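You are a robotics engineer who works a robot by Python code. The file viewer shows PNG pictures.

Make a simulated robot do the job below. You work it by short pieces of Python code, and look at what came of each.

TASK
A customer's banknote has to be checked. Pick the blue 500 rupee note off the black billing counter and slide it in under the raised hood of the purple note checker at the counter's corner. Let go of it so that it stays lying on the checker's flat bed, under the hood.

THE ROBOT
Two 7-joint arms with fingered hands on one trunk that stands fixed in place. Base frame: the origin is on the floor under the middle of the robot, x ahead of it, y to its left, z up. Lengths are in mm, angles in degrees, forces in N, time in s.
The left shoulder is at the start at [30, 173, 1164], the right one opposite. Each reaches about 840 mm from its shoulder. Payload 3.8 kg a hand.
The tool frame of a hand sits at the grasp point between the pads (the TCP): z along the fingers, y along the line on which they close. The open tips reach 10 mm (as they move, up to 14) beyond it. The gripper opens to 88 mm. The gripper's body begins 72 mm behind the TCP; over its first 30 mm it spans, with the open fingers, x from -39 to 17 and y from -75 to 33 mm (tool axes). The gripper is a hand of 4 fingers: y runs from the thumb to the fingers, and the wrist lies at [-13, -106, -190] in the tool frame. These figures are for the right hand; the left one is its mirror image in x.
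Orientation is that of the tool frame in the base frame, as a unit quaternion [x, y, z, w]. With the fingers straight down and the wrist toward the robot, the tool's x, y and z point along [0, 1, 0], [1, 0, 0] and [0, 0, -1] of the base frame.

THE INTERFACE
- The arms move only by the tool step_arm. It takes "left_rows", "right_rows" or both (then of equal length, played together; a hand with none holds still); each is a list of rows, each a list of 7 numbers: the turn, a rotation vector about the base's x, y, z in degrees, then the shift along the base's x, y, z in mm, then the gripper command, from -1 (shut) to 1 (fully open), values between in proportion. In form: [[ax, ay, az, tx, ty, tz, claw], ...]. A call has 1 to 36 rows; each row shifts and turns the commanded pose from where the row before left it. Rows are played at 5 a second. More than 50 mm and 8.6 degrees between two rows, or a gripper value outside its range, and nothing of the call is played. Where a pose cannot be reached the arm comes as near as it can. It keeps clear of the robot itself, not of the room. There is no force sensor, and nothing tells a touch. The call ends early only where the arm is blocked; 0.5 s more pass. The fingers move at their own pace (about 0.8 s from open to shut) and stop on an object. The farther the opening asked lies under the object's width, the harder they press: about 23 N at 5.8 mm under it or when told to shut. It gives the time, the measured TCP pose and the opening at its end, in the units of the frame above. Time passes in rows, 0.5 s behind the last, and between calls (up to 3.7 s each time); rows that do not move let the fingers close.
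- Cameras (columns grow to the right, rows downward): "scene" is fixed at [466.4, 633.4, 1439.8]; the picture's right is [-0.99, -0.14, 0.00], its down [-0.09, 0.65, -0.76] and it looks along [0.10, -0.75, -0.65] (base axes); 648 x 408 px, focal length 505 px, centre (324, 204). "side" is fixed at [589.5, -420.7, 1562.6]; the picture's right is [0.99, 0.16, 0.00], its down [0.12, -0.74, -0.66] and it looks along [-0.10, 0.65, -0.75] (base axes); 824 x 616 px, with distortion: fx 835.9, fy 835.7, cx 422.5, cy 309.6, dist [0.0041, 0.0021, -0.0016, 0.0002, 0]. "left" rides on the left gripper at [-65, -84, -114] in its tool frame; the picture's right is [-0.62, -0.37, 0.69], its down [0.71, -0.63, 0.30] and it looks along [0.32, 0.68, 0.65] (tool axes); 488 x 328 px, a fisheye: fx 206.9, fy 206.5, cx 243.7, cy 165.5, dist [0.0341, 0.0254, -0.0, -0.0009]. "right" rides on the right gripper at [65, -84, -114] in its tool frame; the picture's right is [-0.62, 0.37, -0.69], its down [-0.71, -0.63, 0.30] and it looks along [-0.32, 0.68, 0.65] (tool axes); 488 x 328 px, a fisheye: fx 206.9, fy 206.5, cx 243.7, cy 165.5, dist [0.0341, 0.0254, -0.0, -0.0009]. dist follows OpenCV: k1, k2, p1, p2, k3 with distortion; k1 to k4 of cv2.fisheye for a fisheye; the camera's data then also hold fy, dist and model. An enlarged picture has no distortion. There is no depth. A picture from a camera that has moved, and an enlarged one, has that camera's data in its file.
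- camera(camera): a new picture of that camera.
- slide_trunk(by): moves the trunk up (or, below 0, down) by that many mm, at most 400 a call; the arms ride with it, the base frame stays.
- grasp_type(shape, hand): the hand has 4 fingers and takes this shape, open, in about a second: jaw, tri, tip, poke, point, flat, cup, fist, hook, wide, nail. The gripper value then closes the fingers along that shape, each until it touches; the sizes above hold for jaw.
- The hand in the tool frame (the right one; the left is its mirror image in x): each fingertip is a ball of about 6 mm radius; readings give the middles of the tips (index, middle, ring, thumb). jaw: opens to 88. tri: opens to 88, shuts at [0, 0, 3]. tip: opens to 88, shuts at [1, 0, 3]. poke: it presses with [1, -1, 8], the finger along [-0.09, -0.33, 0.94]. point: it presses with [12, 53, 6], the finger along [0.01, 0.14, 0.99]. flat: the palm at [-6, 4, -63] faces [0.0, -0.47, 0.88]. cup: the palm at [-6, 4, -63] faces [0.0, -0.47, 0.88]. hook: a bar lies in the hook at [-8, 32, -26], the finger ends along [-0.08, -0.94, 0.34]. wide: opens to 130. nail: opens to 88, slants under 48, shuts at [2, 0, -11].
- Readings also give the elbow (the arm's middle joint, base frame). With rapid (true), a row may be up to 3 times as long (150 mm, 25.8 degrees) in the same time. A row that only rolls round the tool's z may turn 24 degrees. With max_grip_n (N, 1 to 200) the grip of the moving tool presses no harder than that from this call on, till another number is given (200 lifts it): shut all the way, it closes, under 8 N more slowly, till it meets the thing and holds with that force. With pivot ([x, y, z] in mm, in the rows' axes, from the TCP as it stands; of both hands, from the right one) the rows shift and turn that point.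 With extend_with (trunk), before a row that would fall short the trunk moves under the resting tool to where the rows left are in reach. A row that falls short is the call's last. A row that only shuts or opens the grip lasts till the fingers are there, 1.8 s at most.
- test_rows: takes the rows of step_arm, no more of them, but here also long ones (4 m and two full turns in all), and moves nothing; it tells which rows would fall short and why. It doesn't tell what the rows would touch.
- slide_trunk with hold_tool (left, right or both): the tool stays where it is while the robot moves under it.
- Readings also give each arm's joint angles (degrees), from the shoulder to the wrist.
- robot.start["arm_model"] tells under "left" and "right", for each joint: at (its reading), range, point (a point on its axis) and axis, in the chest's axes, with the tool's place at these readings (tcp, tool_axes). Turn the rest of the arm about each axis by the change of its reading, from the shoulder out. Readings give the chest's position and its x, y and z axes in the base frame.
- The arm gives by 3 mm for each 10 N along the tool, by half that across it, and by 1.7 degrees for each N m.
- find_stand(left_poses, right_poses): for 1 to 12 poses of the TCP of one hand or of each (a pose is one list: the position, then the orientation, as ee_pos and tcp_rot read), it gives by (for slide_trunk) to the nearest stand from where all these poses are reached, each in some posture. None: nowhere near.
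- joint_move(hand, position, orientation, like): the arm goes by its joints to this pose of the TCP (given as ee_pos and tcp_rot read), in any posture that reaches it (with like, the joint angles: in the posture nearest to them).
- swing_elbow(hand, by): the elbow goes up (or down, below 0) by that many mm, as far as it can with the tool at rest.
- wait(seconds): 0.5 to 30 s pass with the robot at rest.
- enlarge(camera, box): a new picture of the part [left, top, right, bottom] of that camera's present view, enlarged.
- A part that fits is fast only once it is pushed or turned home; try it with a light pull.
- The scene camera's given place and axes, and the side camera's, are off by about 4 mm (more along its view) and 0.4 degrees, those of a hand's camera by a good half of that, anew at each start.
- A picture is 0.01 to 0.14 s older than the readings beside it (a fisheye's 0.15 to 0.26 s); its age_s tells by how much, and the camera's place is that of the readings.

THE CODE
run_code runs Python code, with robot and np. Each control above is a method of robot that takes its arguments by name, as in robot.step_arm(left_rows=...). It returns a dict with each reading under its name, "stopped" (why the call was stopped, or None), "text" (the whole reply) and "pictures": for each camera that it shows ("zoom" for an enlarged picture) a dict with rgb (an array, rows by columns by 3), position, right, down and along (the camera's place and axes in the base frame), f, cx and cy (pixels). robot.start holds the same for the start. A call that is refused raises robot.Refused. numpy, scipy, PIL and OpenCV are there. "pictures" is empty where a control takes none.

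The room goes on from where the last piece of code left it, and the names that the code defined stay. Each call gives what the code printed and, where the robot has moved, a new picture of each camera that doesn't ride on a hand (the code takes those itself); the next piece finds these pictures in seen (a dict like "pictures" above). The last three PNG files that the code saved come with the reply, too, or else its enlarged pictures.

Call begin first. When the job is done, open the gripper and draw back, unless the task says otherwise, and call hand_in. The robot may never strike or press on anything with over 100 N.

Request:
begin()

```text
The code runs in /workdir/runs/start0.
time_s: 0.0
left_ee_pos: [410.1, 257.0, 1081.2]
left_tcp_rot: [0.707, 0.707, 0.0, 0.0]
left_width: 87.9
left_shape: jaw
left_fingertips: [[-5.3, 49.0, 2.1], [8.8, 50.3, 3.1], [23.1, 50.1, 0.2], [-0.3, -50.2, 0.9]]
left_joint angles: [16.4, 1.8, 5.3, 133.9, -67.8, 9.6, 46.2]
left_elbow: [76.2, 293.6, 1462.0]
right_ee_pos: [504.4, -181.5, 1084.1]
right_tcp_rot: [0.707, 0.707, 0.0, -0.001]
right_width: 87.7
right_shape: jaw
right_fingertips: [[5.1, 49.1, 2.1], [-8.4, 49.8, 3.5], [-22.1, 50.1, 0.1], [0.1, -50.4, 0.6]]
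right_joint angles: [-24.4, 19.6, -25.5, 117.0, -51.8, 12.1, 44.2]
right_elbow: [160.0, -229.8, 1454.1]
trunk travel left (down, up): [-171.0, 419.0]
chest position: [0.6, -0.2, 1163.8]
chest axes: [[1.0, -0.0002, -0.0002], [0.0002, 1.0, 0.0], [0.0002, 0.0, 1.0]]
at 0 s; pictures: scene, side
```

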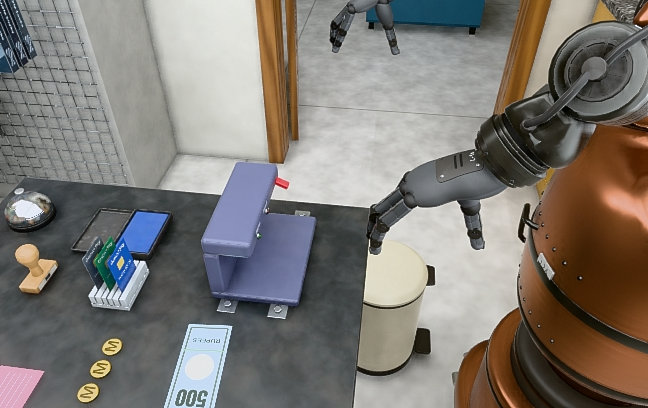

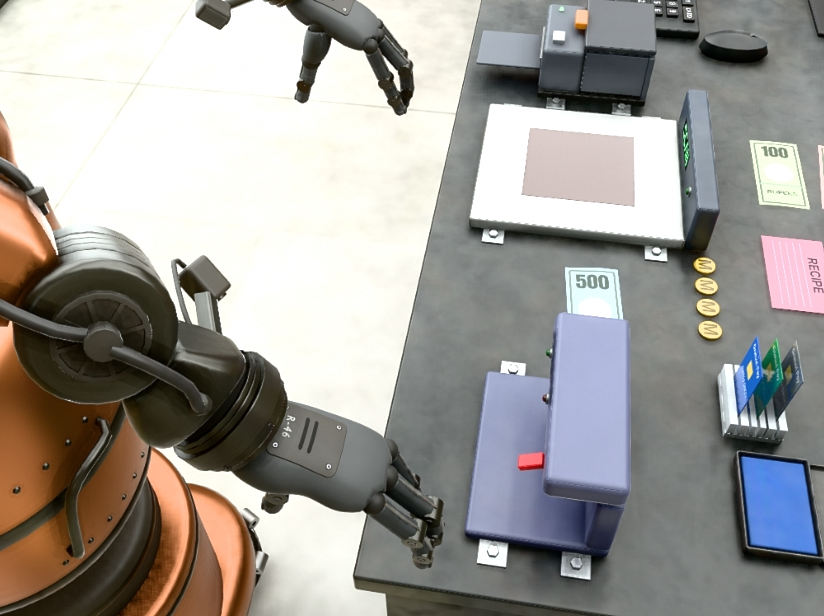

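```python
import json
from PIL import Image
print(robot.start.keys())
print(robot.start['arm_model'])
for k,v in robot.start['pictures'].items():
    print(k,{a:b for a,b in v.items() if a!='rgb'})
def save(p,name,s=1):
    im=Image.fromarray(np.array(p['rgb']).astype(np.uint8))
    if s!=1: im=im.resize((int(im.width*s),int(im.height*s)),Image.LANCZOS)
    im.save(name)
z1=robot.enlarge(camera='scene',box=[140,140,380,408])['pictures']['zoom']
z2=robot.enlarge(camera='side',box=[420,240,700,600])['pictures']['zoom']
save(z1,'z1.png');save(z2,'z2.png')
print(z1['rgb'].shape,z2['rgb'].shape)
for z in (z1,z2): print({a:b for a,b in z.items() if a!='rgb'})
l=robot.camera(camera='left')['pictures']['left'];r=robot.camera(camera='right')['pictures']['right']
Image.fromarray(np.vstack([l['rgb'],r['rgb']]).astype(np.uint8)).resize((976,1312),Image.LANCZOS).save('lr.png')
```

```text
dict_keys(['stopped', 'text', 'time_s', 'left_ee_pos', 'left_tcp_rot', 'left_width', 'left_shape', 'left_fingertips', 'left_joint angles', 'left_elbow', 'right_ee_pos', 'right_tcp_rot', 'right_width', 'right_shape', 'right_fingertips', 'right_joint angles', 'right_elbow', 'trunk travel left (down, up)', 'chest position', 'chest axes', 'pictures', 'arm_model'])
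{'left': {'at': [16.44, 1.84, 5.32, 133.86, -67.76, 9.62, 46.21], 'range': [[-129.0, 129.0], [-84.0, 118.0], [-147.0, 147.0], [2.0, 147.0], [-164.0, 164.0], [-115.0, 115.0], [-172.0, 172.0]], 'point': [[29.8, 119.2, -148.3], [29.7, 173.4, 0.3], [32.7, 207.4, 90.8], [74.4, 292.7, 298.6], [164.7, 294.3, 251.8], [303.5, 269.9, 106.6], [345.6, 269.9, 50.7]], 'axis': [[-0.0002, 0.3429, 0.9394], [-0.2829, 0.901, -0.3289], [-0.0306, -0.3512, -0.9358], [-0.1927, 0.9207, -0.3393], [-0.6859, 0.1208, 0.7176], [0.5765, 0.6919, 0.4346], [-0.602, 0.0001, 0.7985]], 'slides': [False, False, False, False, False, False, False], 'tcp': [409.4, 257.3, -83.2], 'tool_axes': [[0.0002, 1.0, 0.0], [1.0, -0.0002, 0.0003], [0.0003, 0.0, -1.0]]}, 'right': {'at': [-24.44, 19.65, -25.51, 117.04, -51.76, 12.12, 44.2], 'range': [[-129.0, 129.0], [-84.0, 118.0], [-147.0, 147.0], [2.0, 147.0], [-164.0, 164.0], [-115.0, 115.0], [-172.0, 172.0]], 'point': [[29.8, -119.3, -148.3], [29.7, -173.5, 0.3], [59.3, -192.1, 90.5], [162.2, -233.1, 290.3], [254.7, -224.2, 249.2], [398.2, -194.6, 109.6], [440.3, -194.6, 53.7]], 'axis': [[0.0002, 0.3429, -0.9394], [-0.4138, 0.8552, 0.3121], [0.3059, -0.1923, 0.9325], [-0.0041, 0.9791, 0.2033], [0.7089, 0.1462, -0.69], [-0.5566, 0.7169, -0.4198], [0.6021, -0.0001, -0.7984]], 'slides': [False, False, False, False, False, False, False], 'tcp': [504.1, -182.0, -80.2], 'tool_axes': [[0.0001, 1.0, 0.0], [1.0, -0.0001, 0.0003], [0.0003, 0.0, -1.0]]}}
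scene {'position': array([ 466.4,  633.4, 1439.8]), 'right': array([-0.9906, -0.1371,  0.    ]), 'down': array([-0.0893,  0.6451, -0.7589]), 'along': array([ 0.1041, -0.7517, -0.6512]), 'f': 505.4, 'cx': 324.0, 'cy': 204.0, 'age_s': 0.042}
right {'position': array([ 421.5, -117.3, 1199.5]), 'right': array([ 0.3698, -0.6175,  0.6941]), 'down': array([-0.6296, -0.716 , -0.3015]), 'along': array([ 0.6832, -0.3256, -0.6536]), 'f': 206.9, 'cx': 243.7, 'cy': 165.5, 'fy': 206.5, 'dist': array([ 0.0341,  0.0254, -0.    , -0.0009]), 'model': 'fisheye', 'age_s': 0.183}
left {'position': array([ 327.,  194., 1195.]), 'right': array([-0.3692, -0.6201, -0.6922]), 'down': array([-0.6304,  0.7144, -0.3038]), 'along': array([ 0.6829,  0.3242, -0.6547]), 'f': 206.9, 'cx': 243.7, 'cy': 165.5, 'fy': 206.5, 'dist': array([ 0.0341,  0.0254, -0.    , -0.0009]), 'model': 'fisheye', 'age_s': 0.232}
side {'position': array([ 589.5, -420.7, 1562.6]), 'right': array([0.9874, 0.1584, 0.    ]), 'down': array([ 0.1195, -0.7447, -0.6566]), 'along': array([-0.104 ,  0.6483, -0.7542]), 'f': 835.9, 'cx': 422.5, 'cy': 309.6, 'fy': 835.7, 'dist': array([ 0.0041,  0.0021, -0.0016,  0.0002,  0.    ]), 'model': 'radial', 'age_s': 0.036}
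(408, 648, 3) (613, 824, 3)
{'position': array([ 466.4,  633.4, 1439.8]), 'right': array([-0.9906, -0.1371,  0.    ]), 'down': array([-0.0893,  0.6451, -0.7589]), 'along': array([ 0.1041, -0.7517, -0.6512]), 'f': 769.3, 'cx': 421.4, 'cy': 97.4, 'age_s': 0.042}
{'position': array([ 589.5, -420.7, 1562.6]), 'right': array([0.9874, 0.1584, 0.    ]), 'down': array([ 0.1195, -0.7447, -0.6566]), 'along': array([-0.104 ,  0.6483, -0.7542]), 'f': 1422.2, 'cx': 178.0, 'cy': 118.4, 'age_s': 0.036}
at 0 s; pictures: z1.png, z2.png, lr.png
```

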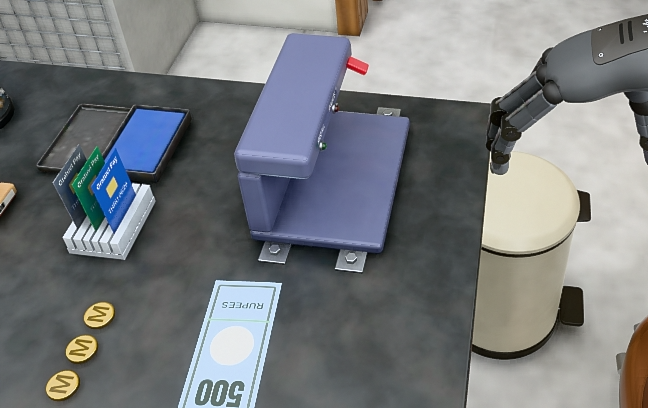

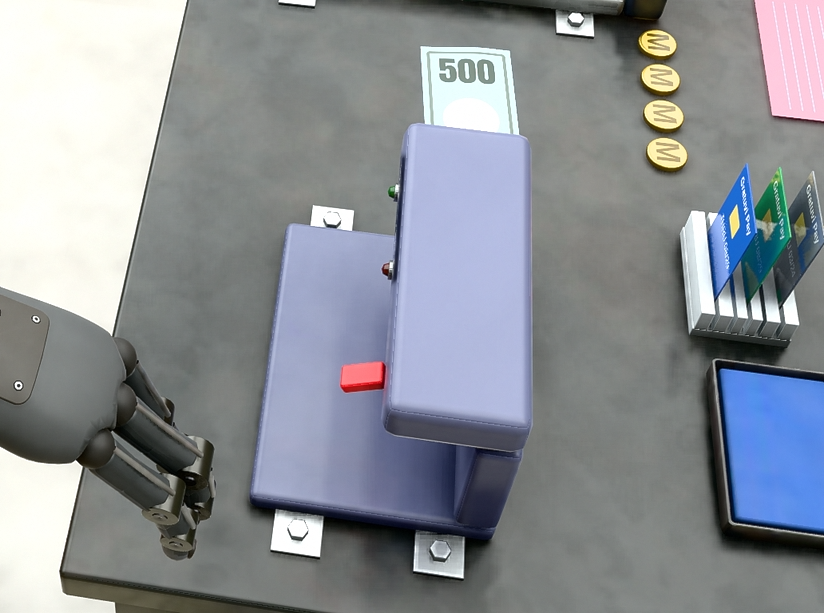

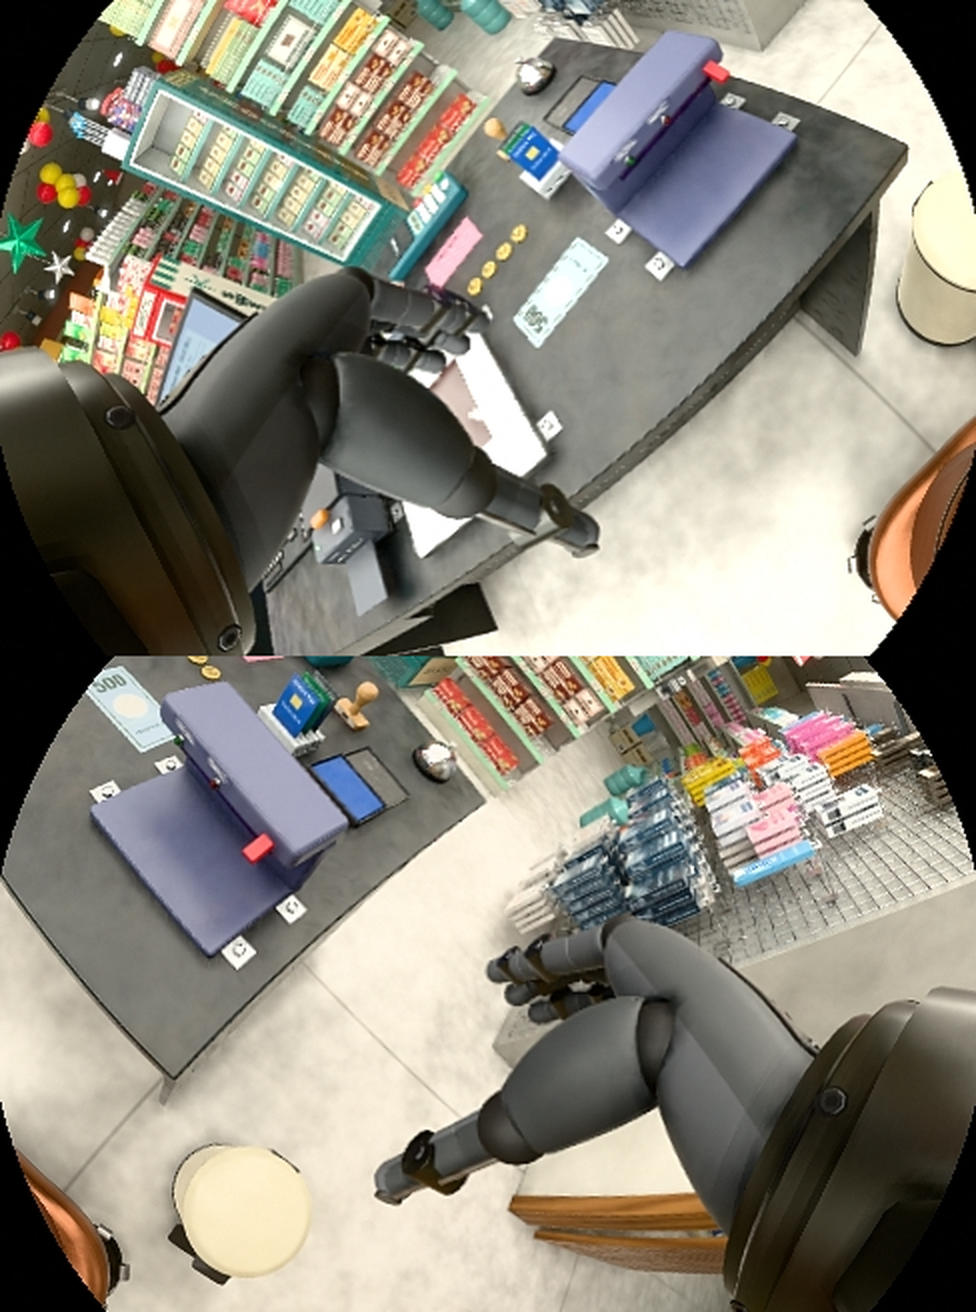

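```python
import cv2
from scipy.spatial.transform import Rotation as Rot
np.set_printoptions(precision=1,suppress=True)
def ray(p,u,v):
    fx=p['f'];fy=p.get('fy',fx)
    K=np.array([[fx,0,p['cx']],[0,fy,p['cy']],[0,0,1]],float)
    pt=np.array([[[u,v]]],float)
    m=p.get('model')
    if m=='fisheye':
        xd=(u-p['cx'])/fx;yd=(v-p['cy'])/fy
        td=np.hypot(xd,yd);t=td;k=p['dist']
        for i in range(30):
            t=td/(1+k[0]*t**2+k[1]*t**4+k[2]*t**6+k[3]*t**8)*0.5+t*0.5
        d=np.array([np.sin(t)*xd/max(td,1e-9),np.sin(t)*yd/max(td,1e-9),np.cos(t)])
    elif m=='radial':
        x,y=cv2.undistortPoints(pt,K,np.array(p['dist']))[0,0];d=np.array([x,y,1])
    else:
        d=np.array([(u-p['cx'])/fx,(v-p['cy'])/fy,1])
    w=d[0]*np.array(p['right'])+d[1]*np.array(p['down'])+d[2]*np.array(p['along'])
    return np.array(p['position'],float),w/np.linalg.norm(w)
def proj(p,X):
    X=np.array(X,float)-p['position']
    c=np.array([X@p['right'],X@p['down'],X@p['along']])
    fx=p['f'];fy=p.get('fy',fx)
    m=p.get('model')
    if m=='fisheye':
        r=np.hypot(c[0],c[1]);t=np.arctan2(r,c[2]);k=p['dist']
        td=t*(1+k[0]*t**2+k[1]*t**4+k[2]*t**6+k[3]*t**8)
        return np.array([p['cx']+fx*td*c[0]/r,p['cy']+fy*td*c[1]/r])
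    x,y=c[0]/c[2],c[1]/c[2]
    if m=='radial':
        k1,k2,p1,p2,k3=p['dist'];r2=x*x+y*y;s=1+k1*r2+k2*r2*r2+k3*r2**3
        x,y=x*s+2*p1*x*y+p2*(r2+2*x*x),y*s+p1*(r2+2*y*y)+2*p2*x*y
    return np.array([p['cx']+fx*x,p['cy']+fy*y])
def onz(p,u,v,z):
    o,d=ray(p,u,v);return o+d*(z-o[2])/d[2]
def tri(*obs):
    A=np.zeros((3,3));b=np.zeros(3);rs=[]
    for p,u,v in obs:
        o,d=ray(p,u,v);M=np.eye(3)-np.outer(d,d);A+=M;b+=M@o;rs.append((o,M))
    X=np.linalg.solve(A,b)
    return X,[round(float(np.linalg.norm(M@(X-o))),1) for o,M in rs]
S0=robot.start['pictures']['scene'];D0=robot.start['pictures']['side']
print('bolt +y near',tri((z1,351,257),(z2,332,217)))
print('bed corner +y near',tri((z1,382,247),(z2,288,225)))
print('bed corner -y near',tri((z1,409,118),(z2,251,495)))
print('bolt -y near',tri((z1,388,113),(z2,297,527)))
print('hood +y near',tri((z1,310,160),(z2,408,126)))
print('hood +y far',tri((z1,236,153),(z2,528,138)))
print('hood -y near',tri((z1,349,38),(z2,386,413)))
print('hood -y far',tri((z1,291,34),(z2,529,428)))
print('red',tri((z1,366,67),(z2,343,376)))
for a,b in [((99,314),(666,152)),((82,348),(663,114)),((62,385),(659,78))]:
    print('coin',tri((z1,*a),(z2,*b)))
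za=robot.enlarge(camera='side',box=[540,245,660,335])['pictures']['zoom']
zb=robot.enlarge(camera='scene',box=[130,300,290,408])['pictures']['zoom']
zc=robot.enlarge(camera='left',box=[230,90,350,190])['pictures']['zoom']
```

```text
bolt +y near (array([602.2, 159.7, 807.1]), [2.1, 2.1])
bed corner +y near (array([573.3, 145.6, 810.6]), [1.3, 1.3])
bed corner -y near (array([574.1, -49.7, 813.5]), [2.1, 2.1])
bolt -y near (array([602. , -61.8, 807.4]), [2.2, 2.2])
hood +y near (array([638.3, 143.2, 925.3]), [1.4, 1.4])
hood +y far (array([708.9, 144.8, 926.1]), [2.1, 2.1])
hood -y near (array([639.7, -50. , 926.1]), [3.6, 3.6])
hood -y far (array([708.4, -47.8, 926.5]), [1.4, 1.4])
red (array([616.4, -22.1, 909.1]), [2.8, 2.8])
coin (array([826.8, 256.5, 803.4]), [2.8, 2.8])
coin (array([826.7, 292.5, 802.8]), [2.4, 2.4])
coin (array([827. , 328.9, 801.9]), [3.1, 3.1])
at 0 s; pictures: 006_zoom.png, 007_zoom.png, 008_zoom.png
```

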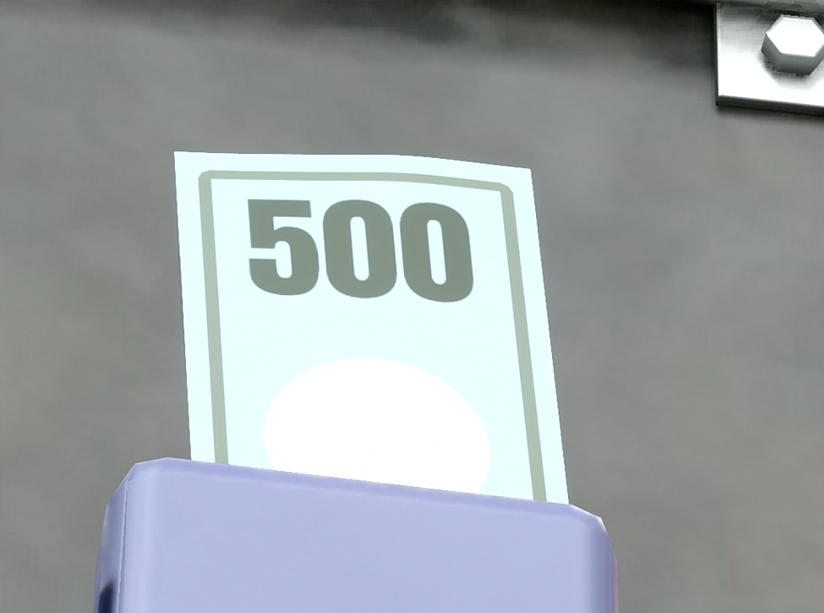

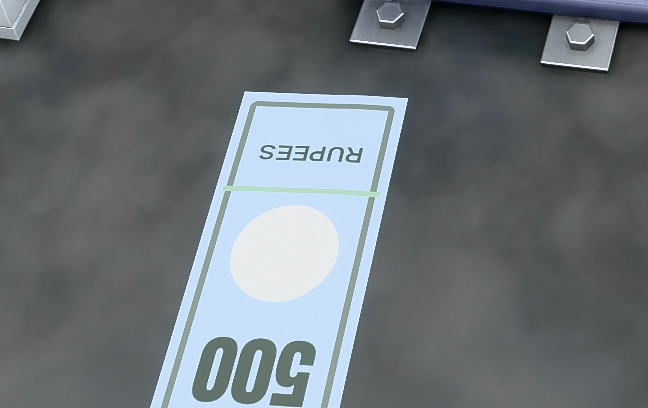

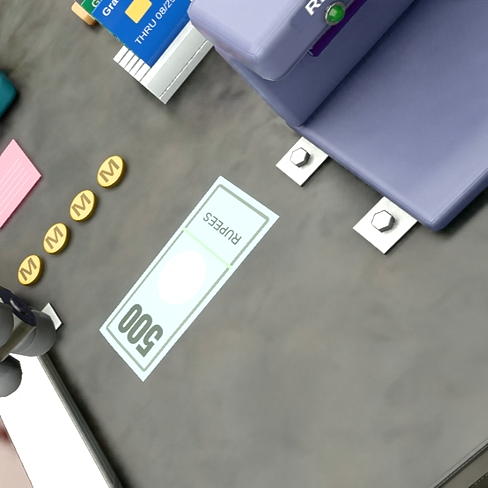

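```python
print('note -y far',tri((zb,245,92),(zc,220,176)), onz(zb,245,92,800),onz(zc,220,176,800))
print('note -y near',tri((zb,408,98),(zc,279,216)), onz(zb,408,98,800),onz(zc,279,216,800))
print('note +y near',tri((za,174,151),(zc,143,381)), onz(za,174,151,800),onz(zc,143,381,800))
print('note +y far',tri((za,531,169),(zc,99,331)), onz(za,531,169,800),onz(zc,99,331,800))
print('mid',onz(za,400,155,800))
print('circle',tri((zb,285,253),(zc,181,277),(za,378,445)))
print('plate corners',tri((zb,541,64),(zc,353,228)),tri((zb,608,71),(zc,385,253)),tri((zb,349,43),(zc,275,166)),tri((zb,415,50),(zc,300,186)))
print('counter corner',onz(S0,368,208,800),onz(D0,354,577,800),tri((S0,368,208),(D0,354,577)))
print('edge',onz(S0,355,400,800),onz(D0,480,10,800),onz(D0,430,240,800))
print('scale',[onz(D0,*a,800) for a in [(471,228),(700,252),(482,243),(666,261)]])
```

```text
note -y far (array([732.1, 202.5, 797.3]), [2.9, 2.9]) [733.5 201.6 800. ] [725.9 203.9 800. ]
note -y near (array([665.9, 196.4, 797.6]), [3.0, 3.0]) [667.7 195.4 800. ] [660.5 197.8 800. ]
note +y near (array([652.3, 340.8, 794.2]), [1.3, 1.3]) [651.1 333.5 800. ] [648.9 339.8 800. ]
note +y far (array([718.5, 347.5, 793.5]), [1.4, 1.4]) [716.6 339.3 800. ] [713.6 346.2 800. ]
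mid [692.6 339.1 800. ]
circle (array([692. , 270.3, 797.9]), [3.2, 2.6, 1.9])
plate corners (array([616.2, 173.7, 798.9]), [3.0, 3.0]) (array([588.3, 173.3, 798.8]), [3.2, 3.2]) (array([697.3, 174.1, 798.7]), [2.8, 2.8]) (array([669.2, 174. , 798.8]), [3.0, 3.0])
counter corner [ 483.1 -105.   800. ] [ 473.5 -107.   800. ] (array([ 478.3, -106.5,  799.7]), [4.8, 4.8])
edge [472.3 288.3 800. ] [473.6 938.3 800. ] [474.9 355.2 800. ]
scale [array([525. , 386.1, 800. ]), array([821., 388., 800.]), array([542.5, 360.4, 800. ]), array([777.4, 364.7, 800. ])]
at 0 s; pictures: none, as the robot has not moved
```

```python
state={}
def upd(r):
    for k in r:
        if k.startswith('left_') or k.startswith('right_') or k.startswith('chest') or k.startswith('trunk'): state[k]=r[k]
    return r
upd(robot.start)
R0=Rot.from_quat([0.70710678,0.70710678,0,0])
cmd={'left':[np.array(state['left_ee_pos'],float),Rot.from_quat(state['left_tcp_rot']),1.0],
     'right':[np.array(state['right_ee_pos'],float),Rot.from_quat(state['right_tcp_rot']),1.0]}
def mkrows(hand,pos=None,rot=None,g=None,step=30,astep=6,n=None,start=None):
    p0,r0,g0=start if start is not None else cmd[hand]
    pos=p0 if pos is None else np.array(pos,float); rot=r0 if rot is None else rot; g=g0 if g is None else g
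    dv=(rot*r0.inv()).as_rotvec(degrees=True);dp=pos-p0
    if n is None: n=max(1,int(np.ceil(np.linalg.norm(dp)/step)),int(np.ceil(np.linalg.norm(dv)/astep)))
    return [list(dv/n)+list(dp/n)+[float(g0+(g-g0)*(i+1)/n)] for i in range(n)],[pos,rot,g]
def show(r,hand):
    print('t',r.get('time_s'),'stopped',r['stopped'],'pos',r[hand+'_ee_pos'],'rot',r[hand+'_tcp_rot'],'w',r[hand+'_width'],'\n  tips',r[hand+'_fingertips'],'\n  q',r[hand+'_joint angles'],'elbow',r[hand+'_elbow'])
def go(hand,pos=None,rot=None,g=None,step=30,astep=6,n=None,quiet=False,**kw):
    rows,end=mkrows(hand,pos,rot,g,step,astep,n)
    for i in range(0,len(rows),36):
        r=upd(robot.step_arm(**{hand+'_rows':rows[i:i+36]},**kw))
        if r['stopped']:
            print('STOPPED',r['text']); cmd[hand]=[np.array(r[hand+'_ee_pos'],float),Rot.from_quat(r[hand+'_tcp_rot']),end[2]]; return r
    cmd[hand]=end
    if not quiet: show(r,hand)
    return r
def test(hand,pos=None,rot=None):
    rows,end=mkrows(hand,pos,rot,None,50,8)
    print(robot.test_rows(**{hand+'_rows':rows})['text'])
def cam(c): return robot.camera(camera=c)['pictures'][c]
def zoom(c,box): return robot.enlarge(camera=c,box=[int(b) for b in box])['pictures']['zoom']
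test('left',[600,330,930])
r=go('left',[600,330,940],R0)
print(r['text'])
L1=cam('left');save(L1,'l.png',2)
```

```text
every row is in reach
left fingertips at the last pose, as now bent (base frame): [[648.0, 325.0, 928.0], [649.0, 339.0, 927.0], [649.0, 353.0, 930.0], [549.0, 331.0, 929.0]]
t 2.4 stopped None pos [599.6, 329.0, 940.2] rot [0.707, 0.707, 0.0, -0.001] w 87.9 
  tips [[-5.3, 49.0, 2.1], [8.8, 50.3, 3.1], [23.1, 50.1, 0.2], [-0.3, -50.2, 0.9]] 
  q [31.6, 46.1, 17.0, 88.4, -70.3, 13.1, 34.0] elbow [250.2, 358.8, 1309.1]
time_s: 2.4
left_ee_pos: [599.6, 329.0, 940.2]
left_tcp_rot: [0.707, 0.707, 0.0, -0.001]
left_width: 87.9
left_shape: jaw
left_fingertips: [[-5.3, 49.0, 2.1], [8.8, 50.3, 3.1], [23.1, 50.1, 0.2], [-0.3, -50.2, 0.9]]
left_joint angles: [31.6, 46.1, 17.0, 88.4, -70.3, 13.1, 34.0]
left_elbow: [250.2, 358.8, 1309.1]
right_ee_pos: [504.2, -181.4, 1084.2]
right_tcp_rot: [0.707, 0.707, 0.0, -0.001]
right_width: 87.7
right_shape: jaw
right_fingertips: [[5.1, 49.1, 2.1], [-8.4, 49.8, 3.5], [-22.1, 50.1, 0.1], [0.1, -50.4, 0.6]]
right_joint angles: [-24.5, 19.6, -25.5, 117.0, -51.7, 12.2, 44.2]
right_elbow: [162.1, -235.1, 1453.4]
left joints allow a turn about the tool's z of: [0.0, 0.0]
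trunk travel left (down, up): [-171.0, 419.0]
chest position: [0.4, -0.4, 1163.8]
chest axes: [[1.0, 0.0001, -0.0001], [-0.0001, 1.0, 0.0002], [0.0001, -0.0002, 1.0]]
at 2 s; pictures: scene, side, l.png
```

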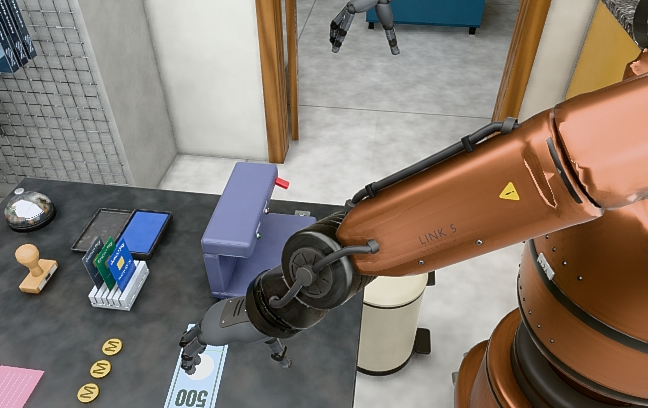

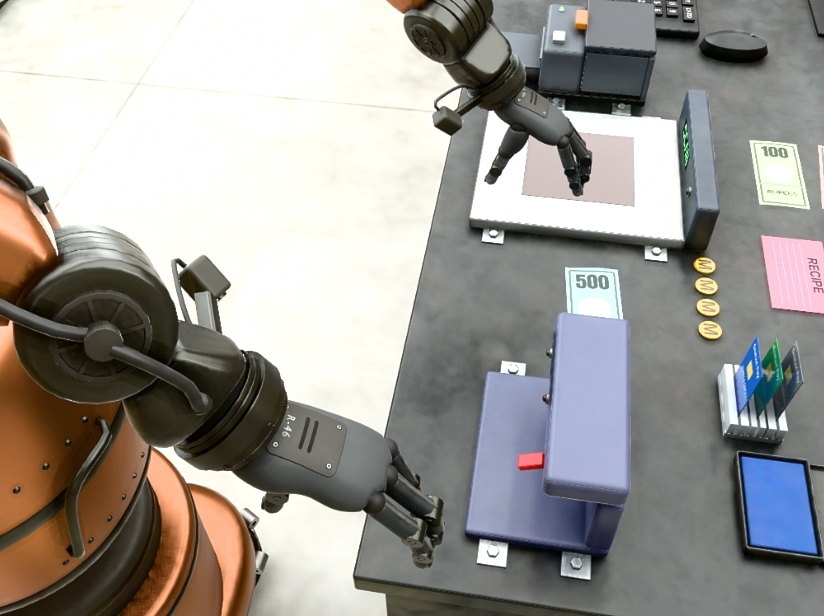

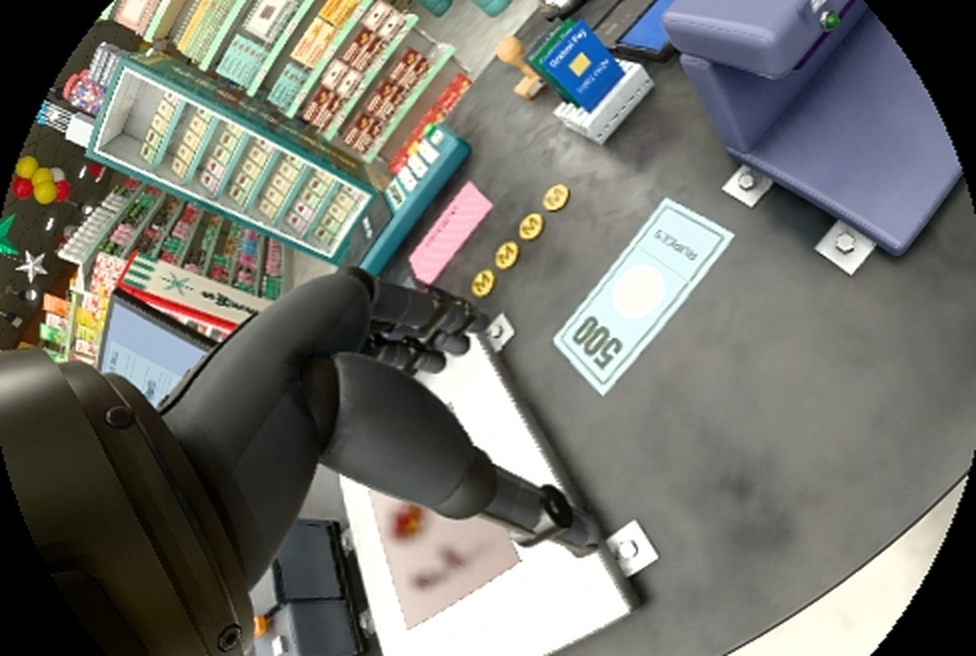

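```python
a1=zoom('left',[262,90,378,206]);a2=zoom('left',[320,0,480,150]);a3=zoom('right',[20,0,190,170])
```

```text
at 2 s; pictures: 013_zoom.png, 014_zoom.png, 015_zoom.png
```

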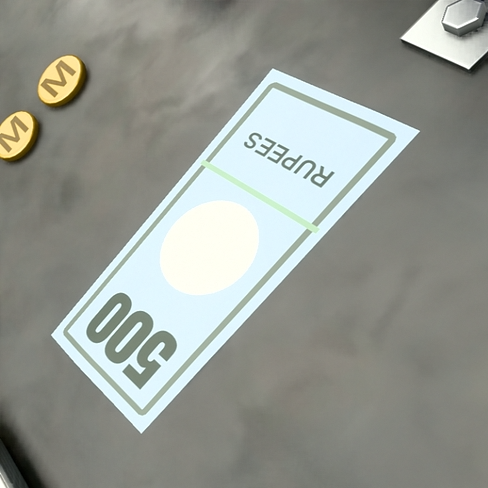

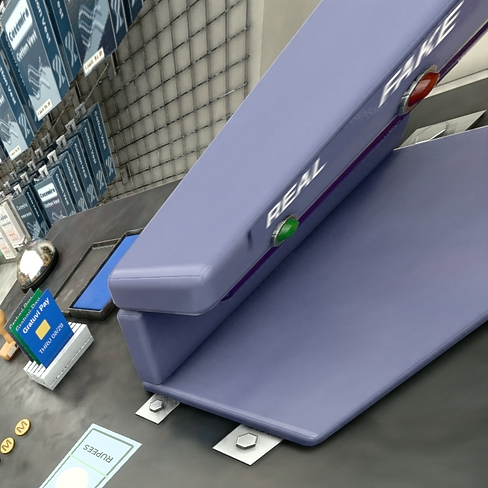

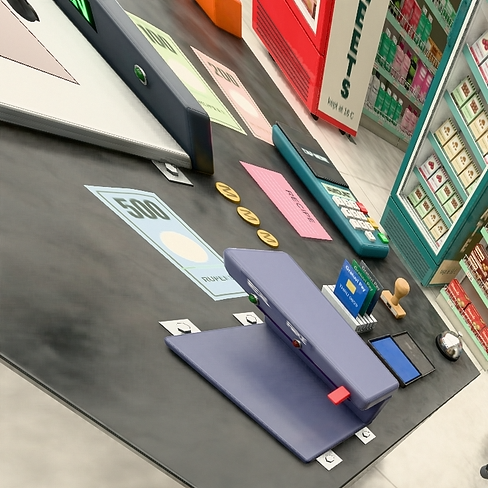

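```python
print('note -y far',tri((zb,245,92),(zc,220,176),(a1,273,68)),onz(a1,273,68,798))
print('note -y near',tri((zb,408,98),(zc,279,216),(a1,420,130),(a3,214,300)),onz(a1,420,130,798))
print('note +y near',tri((za,174,151),(zc,143,381),(a1,141,433),(a3,84,185)),onz(a1,141,433,798))
print('note +y far',tri((za,531,169),(zc,99,331),(a1,51,335),(a3,155,193)),onz(a1,51,335,798))
b1=zoom('side',[560,255,625,300])
b2=zoom('right',[30,25,85,80])
b3=zoom('scene',[190,200,330,330])
```

```text
note -y far (array([732. , 201.5, 796.6]), [2.9, 3.2, 1.7]) [729.8 200.5 798. ]
note -y near (array([662.6, 197.5, 801.9]), [4.3, 2.8, 2.6, 1.8]) [662.8 194.7 798. ]
note +y near (array([651.2, 339.8, 798.4]), [3.4, 1.0, 0.7, 3.8]) [650.8 339.4 798. ]
note +y far (array([717.7, 346. , 798.2]), [3.4, 2.0, 0.8, 4.3]) [717.8 345.2 798. ]
at 2 s; pictures: 016_zoom.png, 017_zoom.png, 018_zoom.png
```

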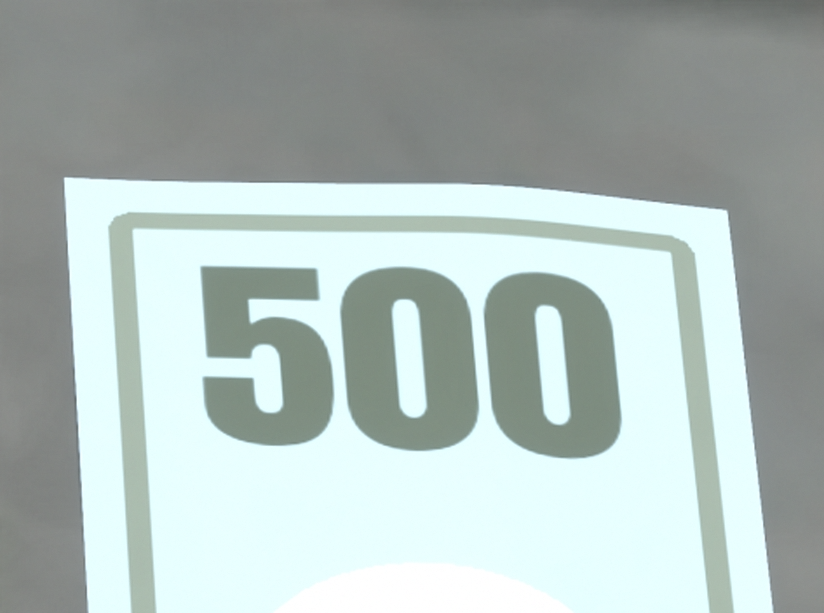

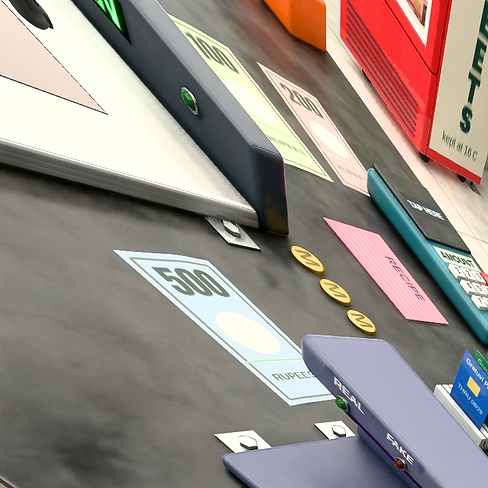

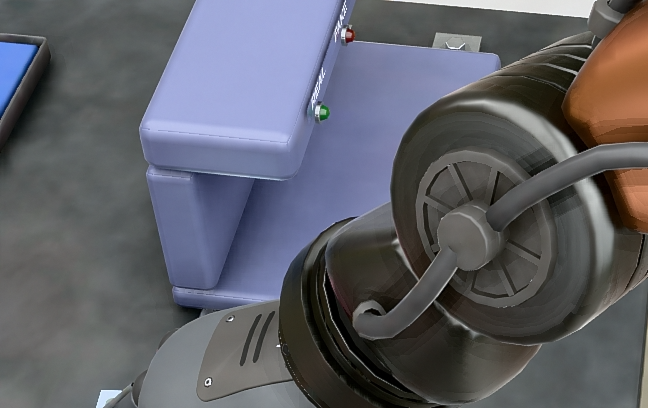

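```python
tab={}
for shape in ['jaw','tip']:
    r=upd(robot.grasp_type(shape=shape,hand='left'));cmd['left'][2]=1.0
    tab[shape]=[]
    for g in [1,0.5,0.25,0,-0.25,-0.5,-0.75,-0.9,-1]:
        r=go('left',g=g,n=1,quiet=True)
        print(shape,g,r['left_width'],r['left_fingertips'])
        tab[shape].append((g,r['left_width'],np.array(r['left_fingertips'])))
    save(cam('left'),shape+'.png',2)
```

```text
jaw 1 87.9 [[-5.3, 49.0, 2.1], [8.8, 50.3, 3.1], [23.1, 50.1, 0.2], [-0.3, -50.2, 0.9]]
jaw 0.5 62.9 [[-5.1, 37.2, 4.1], [8.8, 37.7, 3.5], [21.7, 39.3, -0.3], [-0.7, -33.4, 3.3]]
jaw 0.25 50.6 [[-4.8, 32.3, 3.0], [8.5, 33.9, 2.6], [23.6, 34.3, 0.1], [-0.1, -30.4, 3.0]]
jaw 0 43.3 [[-5.4, 28.0, 2.5], [8.9, 28.0, 3.4], [22.4, 28.8, 0.3], [-0.2, -28.4, 2.1]]
jaw -0.25 33.4 [[-5.0, 22.4, 3.3], [8.6, 22.8, 3.2], [23.0, 23.3, 0.9], [-0.8, -21.1, 1.9]]
jaw -0.5 19.8 [[-4.8, 16.6, 2.5], [8.8, 16.9, 3.1], [23.3, 17.8, -0.1], [-0.1, -14.9, 2.6]]
jaw -0.75 12.2 [[-5.1, 10.6, 3.2], [9.2, 11.7, 3.1], [23.1, 11.9, 0.1], [-0.1, -10.2, 2.3]]
jaw -0.9 4.6 [[-5.0, 9.0, 2.4], [9.3, 7.9, 2.8], [22.8, 8.8, 0.3], [0.1, -6.3, 2.1]]
jaw -1 0.0 [[-4.8, 1.0, 2.3], [10.2, 2.0, 2.2], [22.9, 2.5, 0.0], [0.8, -2.0, 2.4]]
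tip 1 83.9 [[-0.6, 45.4, 3.2], [6.5, -2.9, -40.4], [21.4, -6.1, -46.7], [0.1, -50.6, 0.5]]
tip 0.5 63.7 [[-0.7, 37.3, 3.7], [6.5, -2.9, -40.4], [21.0, -5.5, -46.3], [-0.1, -38.1, 2.8]]
tip 0.25 55.0 [[0.1, 33.0, 3.5], [7.5, -3.2, -39.1], [21.0, -5.5, -46.3], [0.3, -33.9, 1.6]]
tip 0 42.0 [[-0.8, 27.2, 3.0], [7.5, -3.2, -39.1], [20.5, -5.7, -47.2], [0.6, -28.1, 2.1]]
tip -0.25 33.7 [[0.5, 21.9, 3.2], [7.5, -3.2, -39.1], [20.4, -6.3, -45.0], [-0.9, -22.3, 2.2]]
tip -0.5 19.1 [[-0.7, 13.7, 2.7], [7.5, -2.2, -40.3], [20.3, -5.3, -47.2], [-0.8, -14.0, 1.7]]
tip -0.75 10.6 [[-1.3, 11.6, 3.2], [7.5, -2.2, -40.3], [20.3, -5.3, -47.2], [0.3, -11.2, 2.0]]
tip -0.9 4.7 [[-1.1, 7.2, 3.6], [7.5, -2.2, -40.3], [20.3, -5.3, -47.2], [-0.3, -9.4, 1.4]]
tip -1 0.0 [[-5.5, -14.9, -5.1], [7.2, -2.6, -43.6], [20.7, -5.4, -51.2], [5.1, 7.6, -3.7]]
at 24 s; pictures: scene, side, jaw.png, tip.png
```

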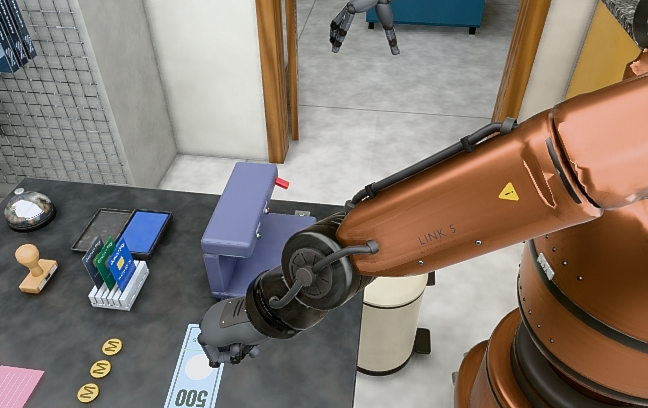

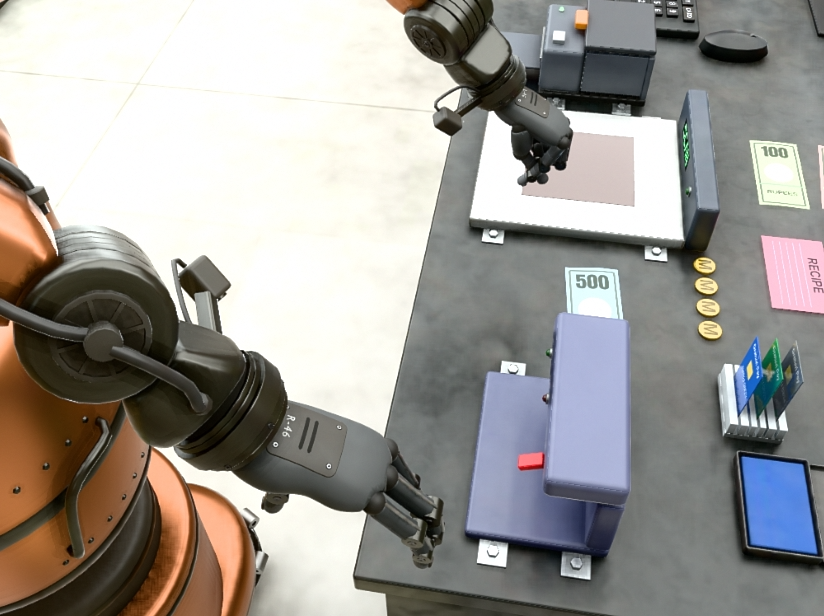

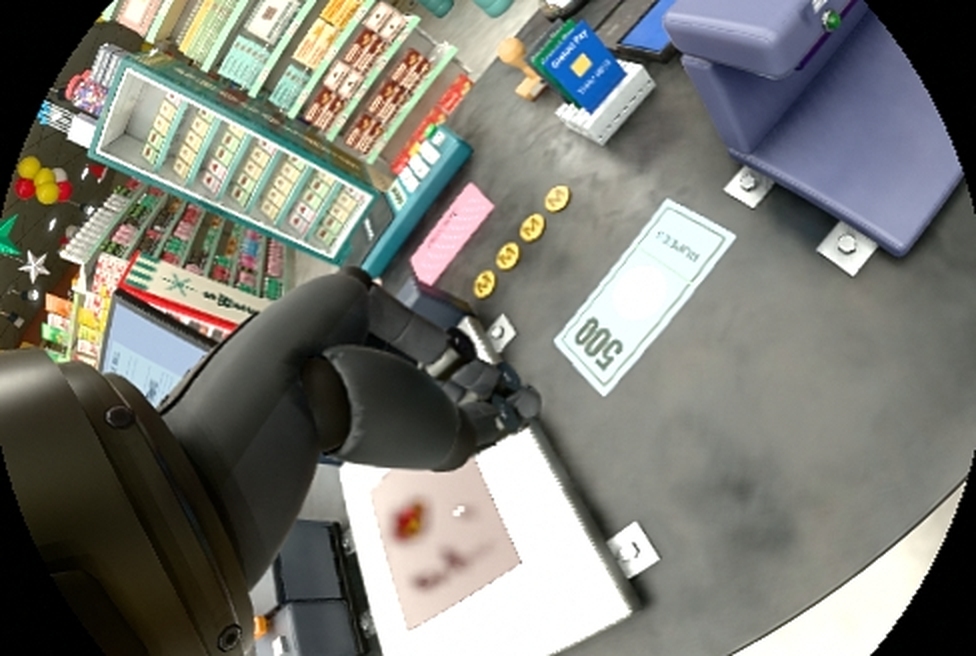

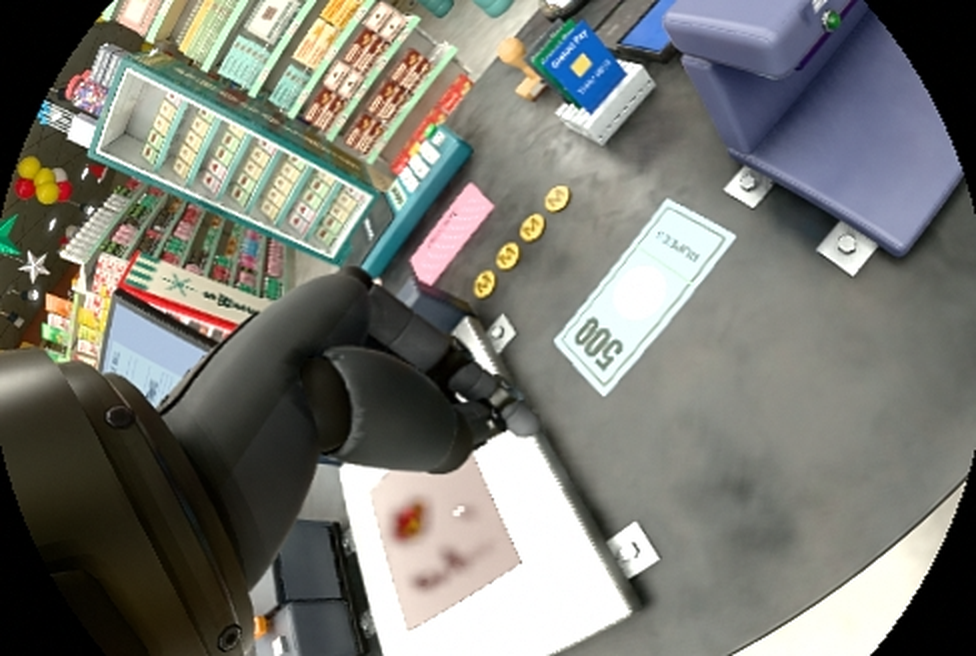

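```python
go('left',g=1,n=1,quiet=True)
r=upd(robot.grasp_type(shape='jaw',hand='left'));cmd['left'][2]=1.0
Rg=Rot.from_euler('z',4.9,degrees=True)*R0
go('left',[690,278,900],Rg,g=-0.08)
r=go('left',[690,278,830],step=15)
L2=cam('left');save(L2,'l.png',2)
c1=zoom('left',[220,130,360,270]);save(c1,'c1.png',1.5)
c2=zoom('side',[520,220,680,340]);save(c2,'c2.png')
```

```text
t 32.1 stopped None pos [689.4, 277.3, 897.5] rot [0.677, 0.736, -0.002, 0.0] w 38.8 
  tips [[-5.1, 25.8, 2.5], [8.8, 26.7, 3.2], [22.5, 26.6, 0.9], [0.2, -23.6, 2.1]] 
  q [21.4, 65.0, 17.2, 61.6, -66.0, 23.0, 33.7] elbow [320.5, 303.0, 1231.1]
t 33.7 stopped None pos [690.2, 277.6, 828.8] rot [0.676, 0.737, -0.003, 0.0] w 40.3 
  tips [[-5.0, 25.8, 2.5], [8.8, 26.7, 3.2], [22.5, 26.6, 0.9], [0.7, -26.6, 1.6]] 
  q [21.9, 73.9, 14.6, 55.4, -68.8, 18.5, 35.7] elbow [327.8, 294.1, 1178.7]
at 34 s; pictures: scene, side, l.png, c1.png, c2.png
```

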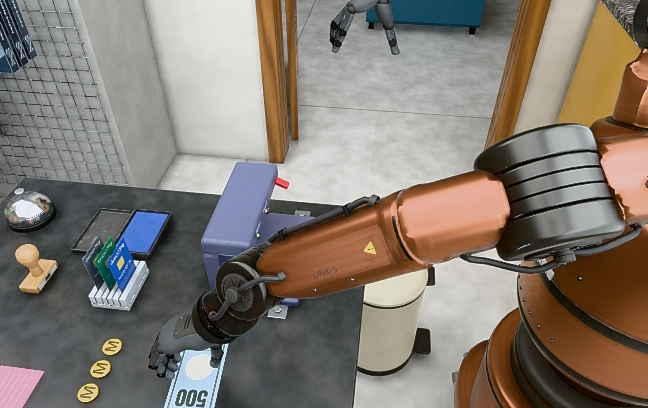

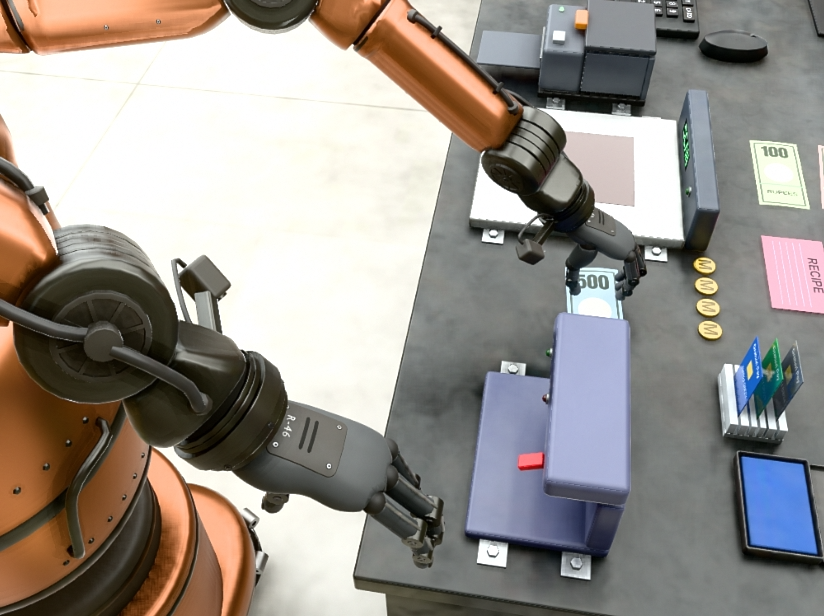

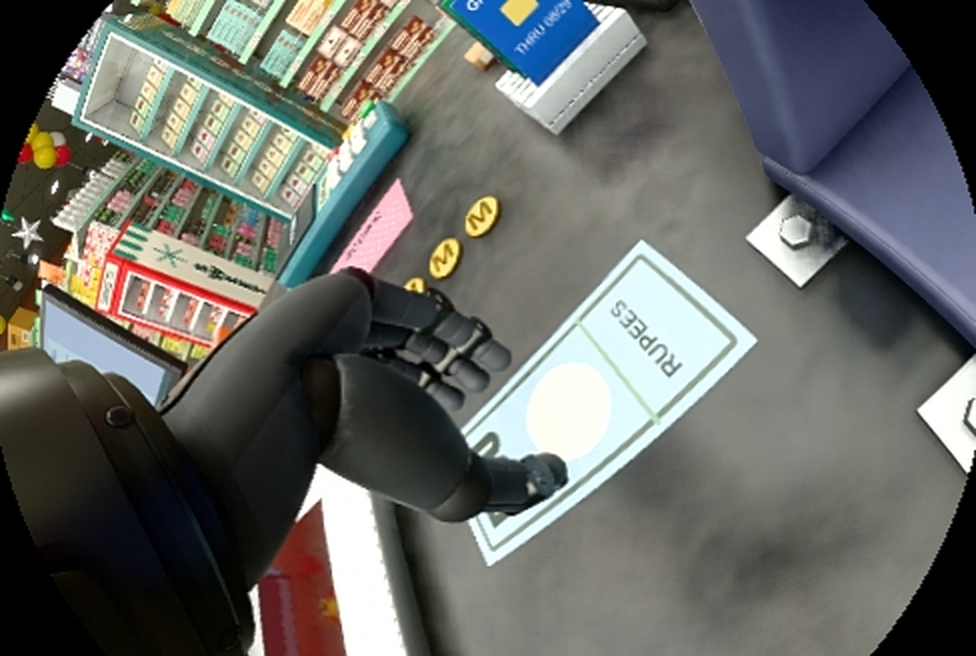

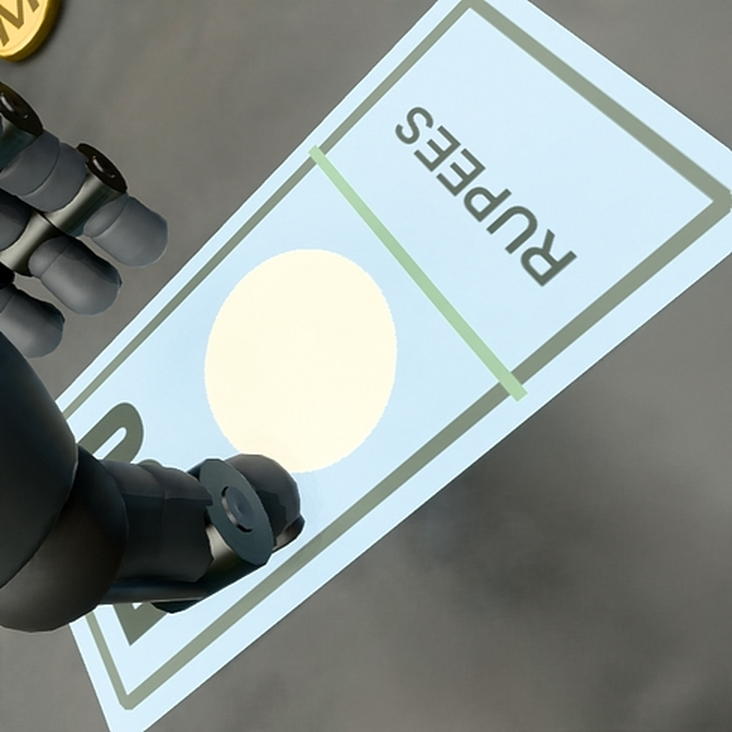

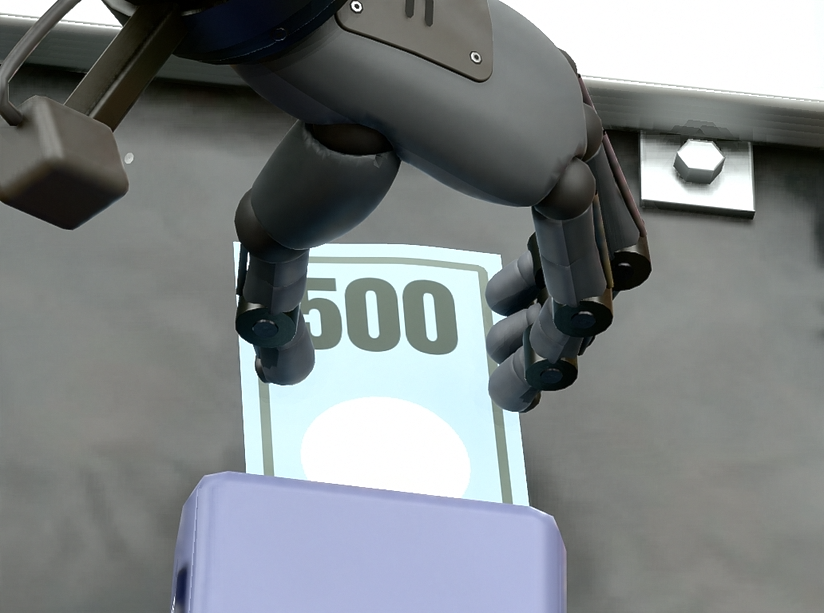

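```python
for nm,(u,v),(u1,v1) in [('-y far',(642/2,240/2),(273,68)),('-y near',(758/2,342/2),(420,130)),('+y near',(489/2,567/2),(141,433))]:
    print(nm,onz(L2,u,v,798),tri((L2,u,v),(a1,u1,v1)))
print('thread',onz(c1,313/1.5,149/1.5,798),onz(c1,522/1.5,396/1.5,798))
def tipsw(hand='left'):
    return Rot.from_quat(state[hand+'_tcp_rot']).apply(np.array(state[hand+'_fingertips']))+np.array(state[hand+'_ee_pos'])
print(tipsw())
for z in [818,813,811,809.5,808]:
    r=go('left',[689.5,276,z],n=2,quiet=True)
    print(z,r['left_ee_pos'],r['left_tcp_rot'],r['left_width'],r['left_fingertips'])
c1=zoom('left',[200,130,340,270]);save(c1,'c1.png',1.5)
c2=zoom('side',[540,240,660,330]);save(c2,'c2.png')
```

```text
-y far [728.5 201.  798. ] (array([726.9, 201.2, 800.8]), [0.5, 0.5])
-y near [660.3 195.6 798. ] (array([658. , 196.6, 805.8]), [0.5, 0.5])
+y near [648.5 342.3 798. ] (array([647.5, 337.6, 803.4]), [0.4, 0.4])
thread [722.  246.5 798. ] [660.1 241.3 798. ]
[[716.3 274.8 826.2]
 [716.  288.7 825.4]
 [714.8 302.3 827.7]
 [663.6 276.  827.3]]
818 [688.6, 276.7, 816.5] [0.677, 0.736, -0.002, 0.001] 40.3 [[-5.0, 25.8, 2.5], [8.8, 26.7, 3.2], [22.5, 26.6, 0.9], [0.7, -26.6, 1.6]]
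813 [689.4, 276.4, 813.5] [0.676, 0.737, -0.002, 0.0] 40.3 [[-5.0, 25.8, 2.5], [8.8, 26.7, 3.2], [22.5, 26.6, 0.9], [0.7, -26.6, 1.6]]
811 [689.3, 277.1, 809.6] [0.676, 0.737, -0.001, 0.001] 40.3 [[-5.0, 25.8, 2.5], [8.8, 26.7, 3.2], [22.5, 26.6, 0.9], [0.7, -26.6, 1.6]]
809.5 [690.2, 276.3, 809.8] [0.677, 0.736, -0.001, 0.001] 40.5 [[-5.0, 25.8, 2.5], [8.7, 25.3, 2.8], [22.5, 26.6, 0.9], [0.2, -27.5, 2.0]]
808 [690.0, 276.3, 809.7] [0.677, 0.736, 0.0, 0.001] 40.5 [[-5.0, 25.8, 2.5], [8.7, 25.3, 2.8], [22.5, 26.6, 0.9], [0.2, -27.5, 2.0]]
at 37 s; pictures: scene, side, c1.png, c2.png
```

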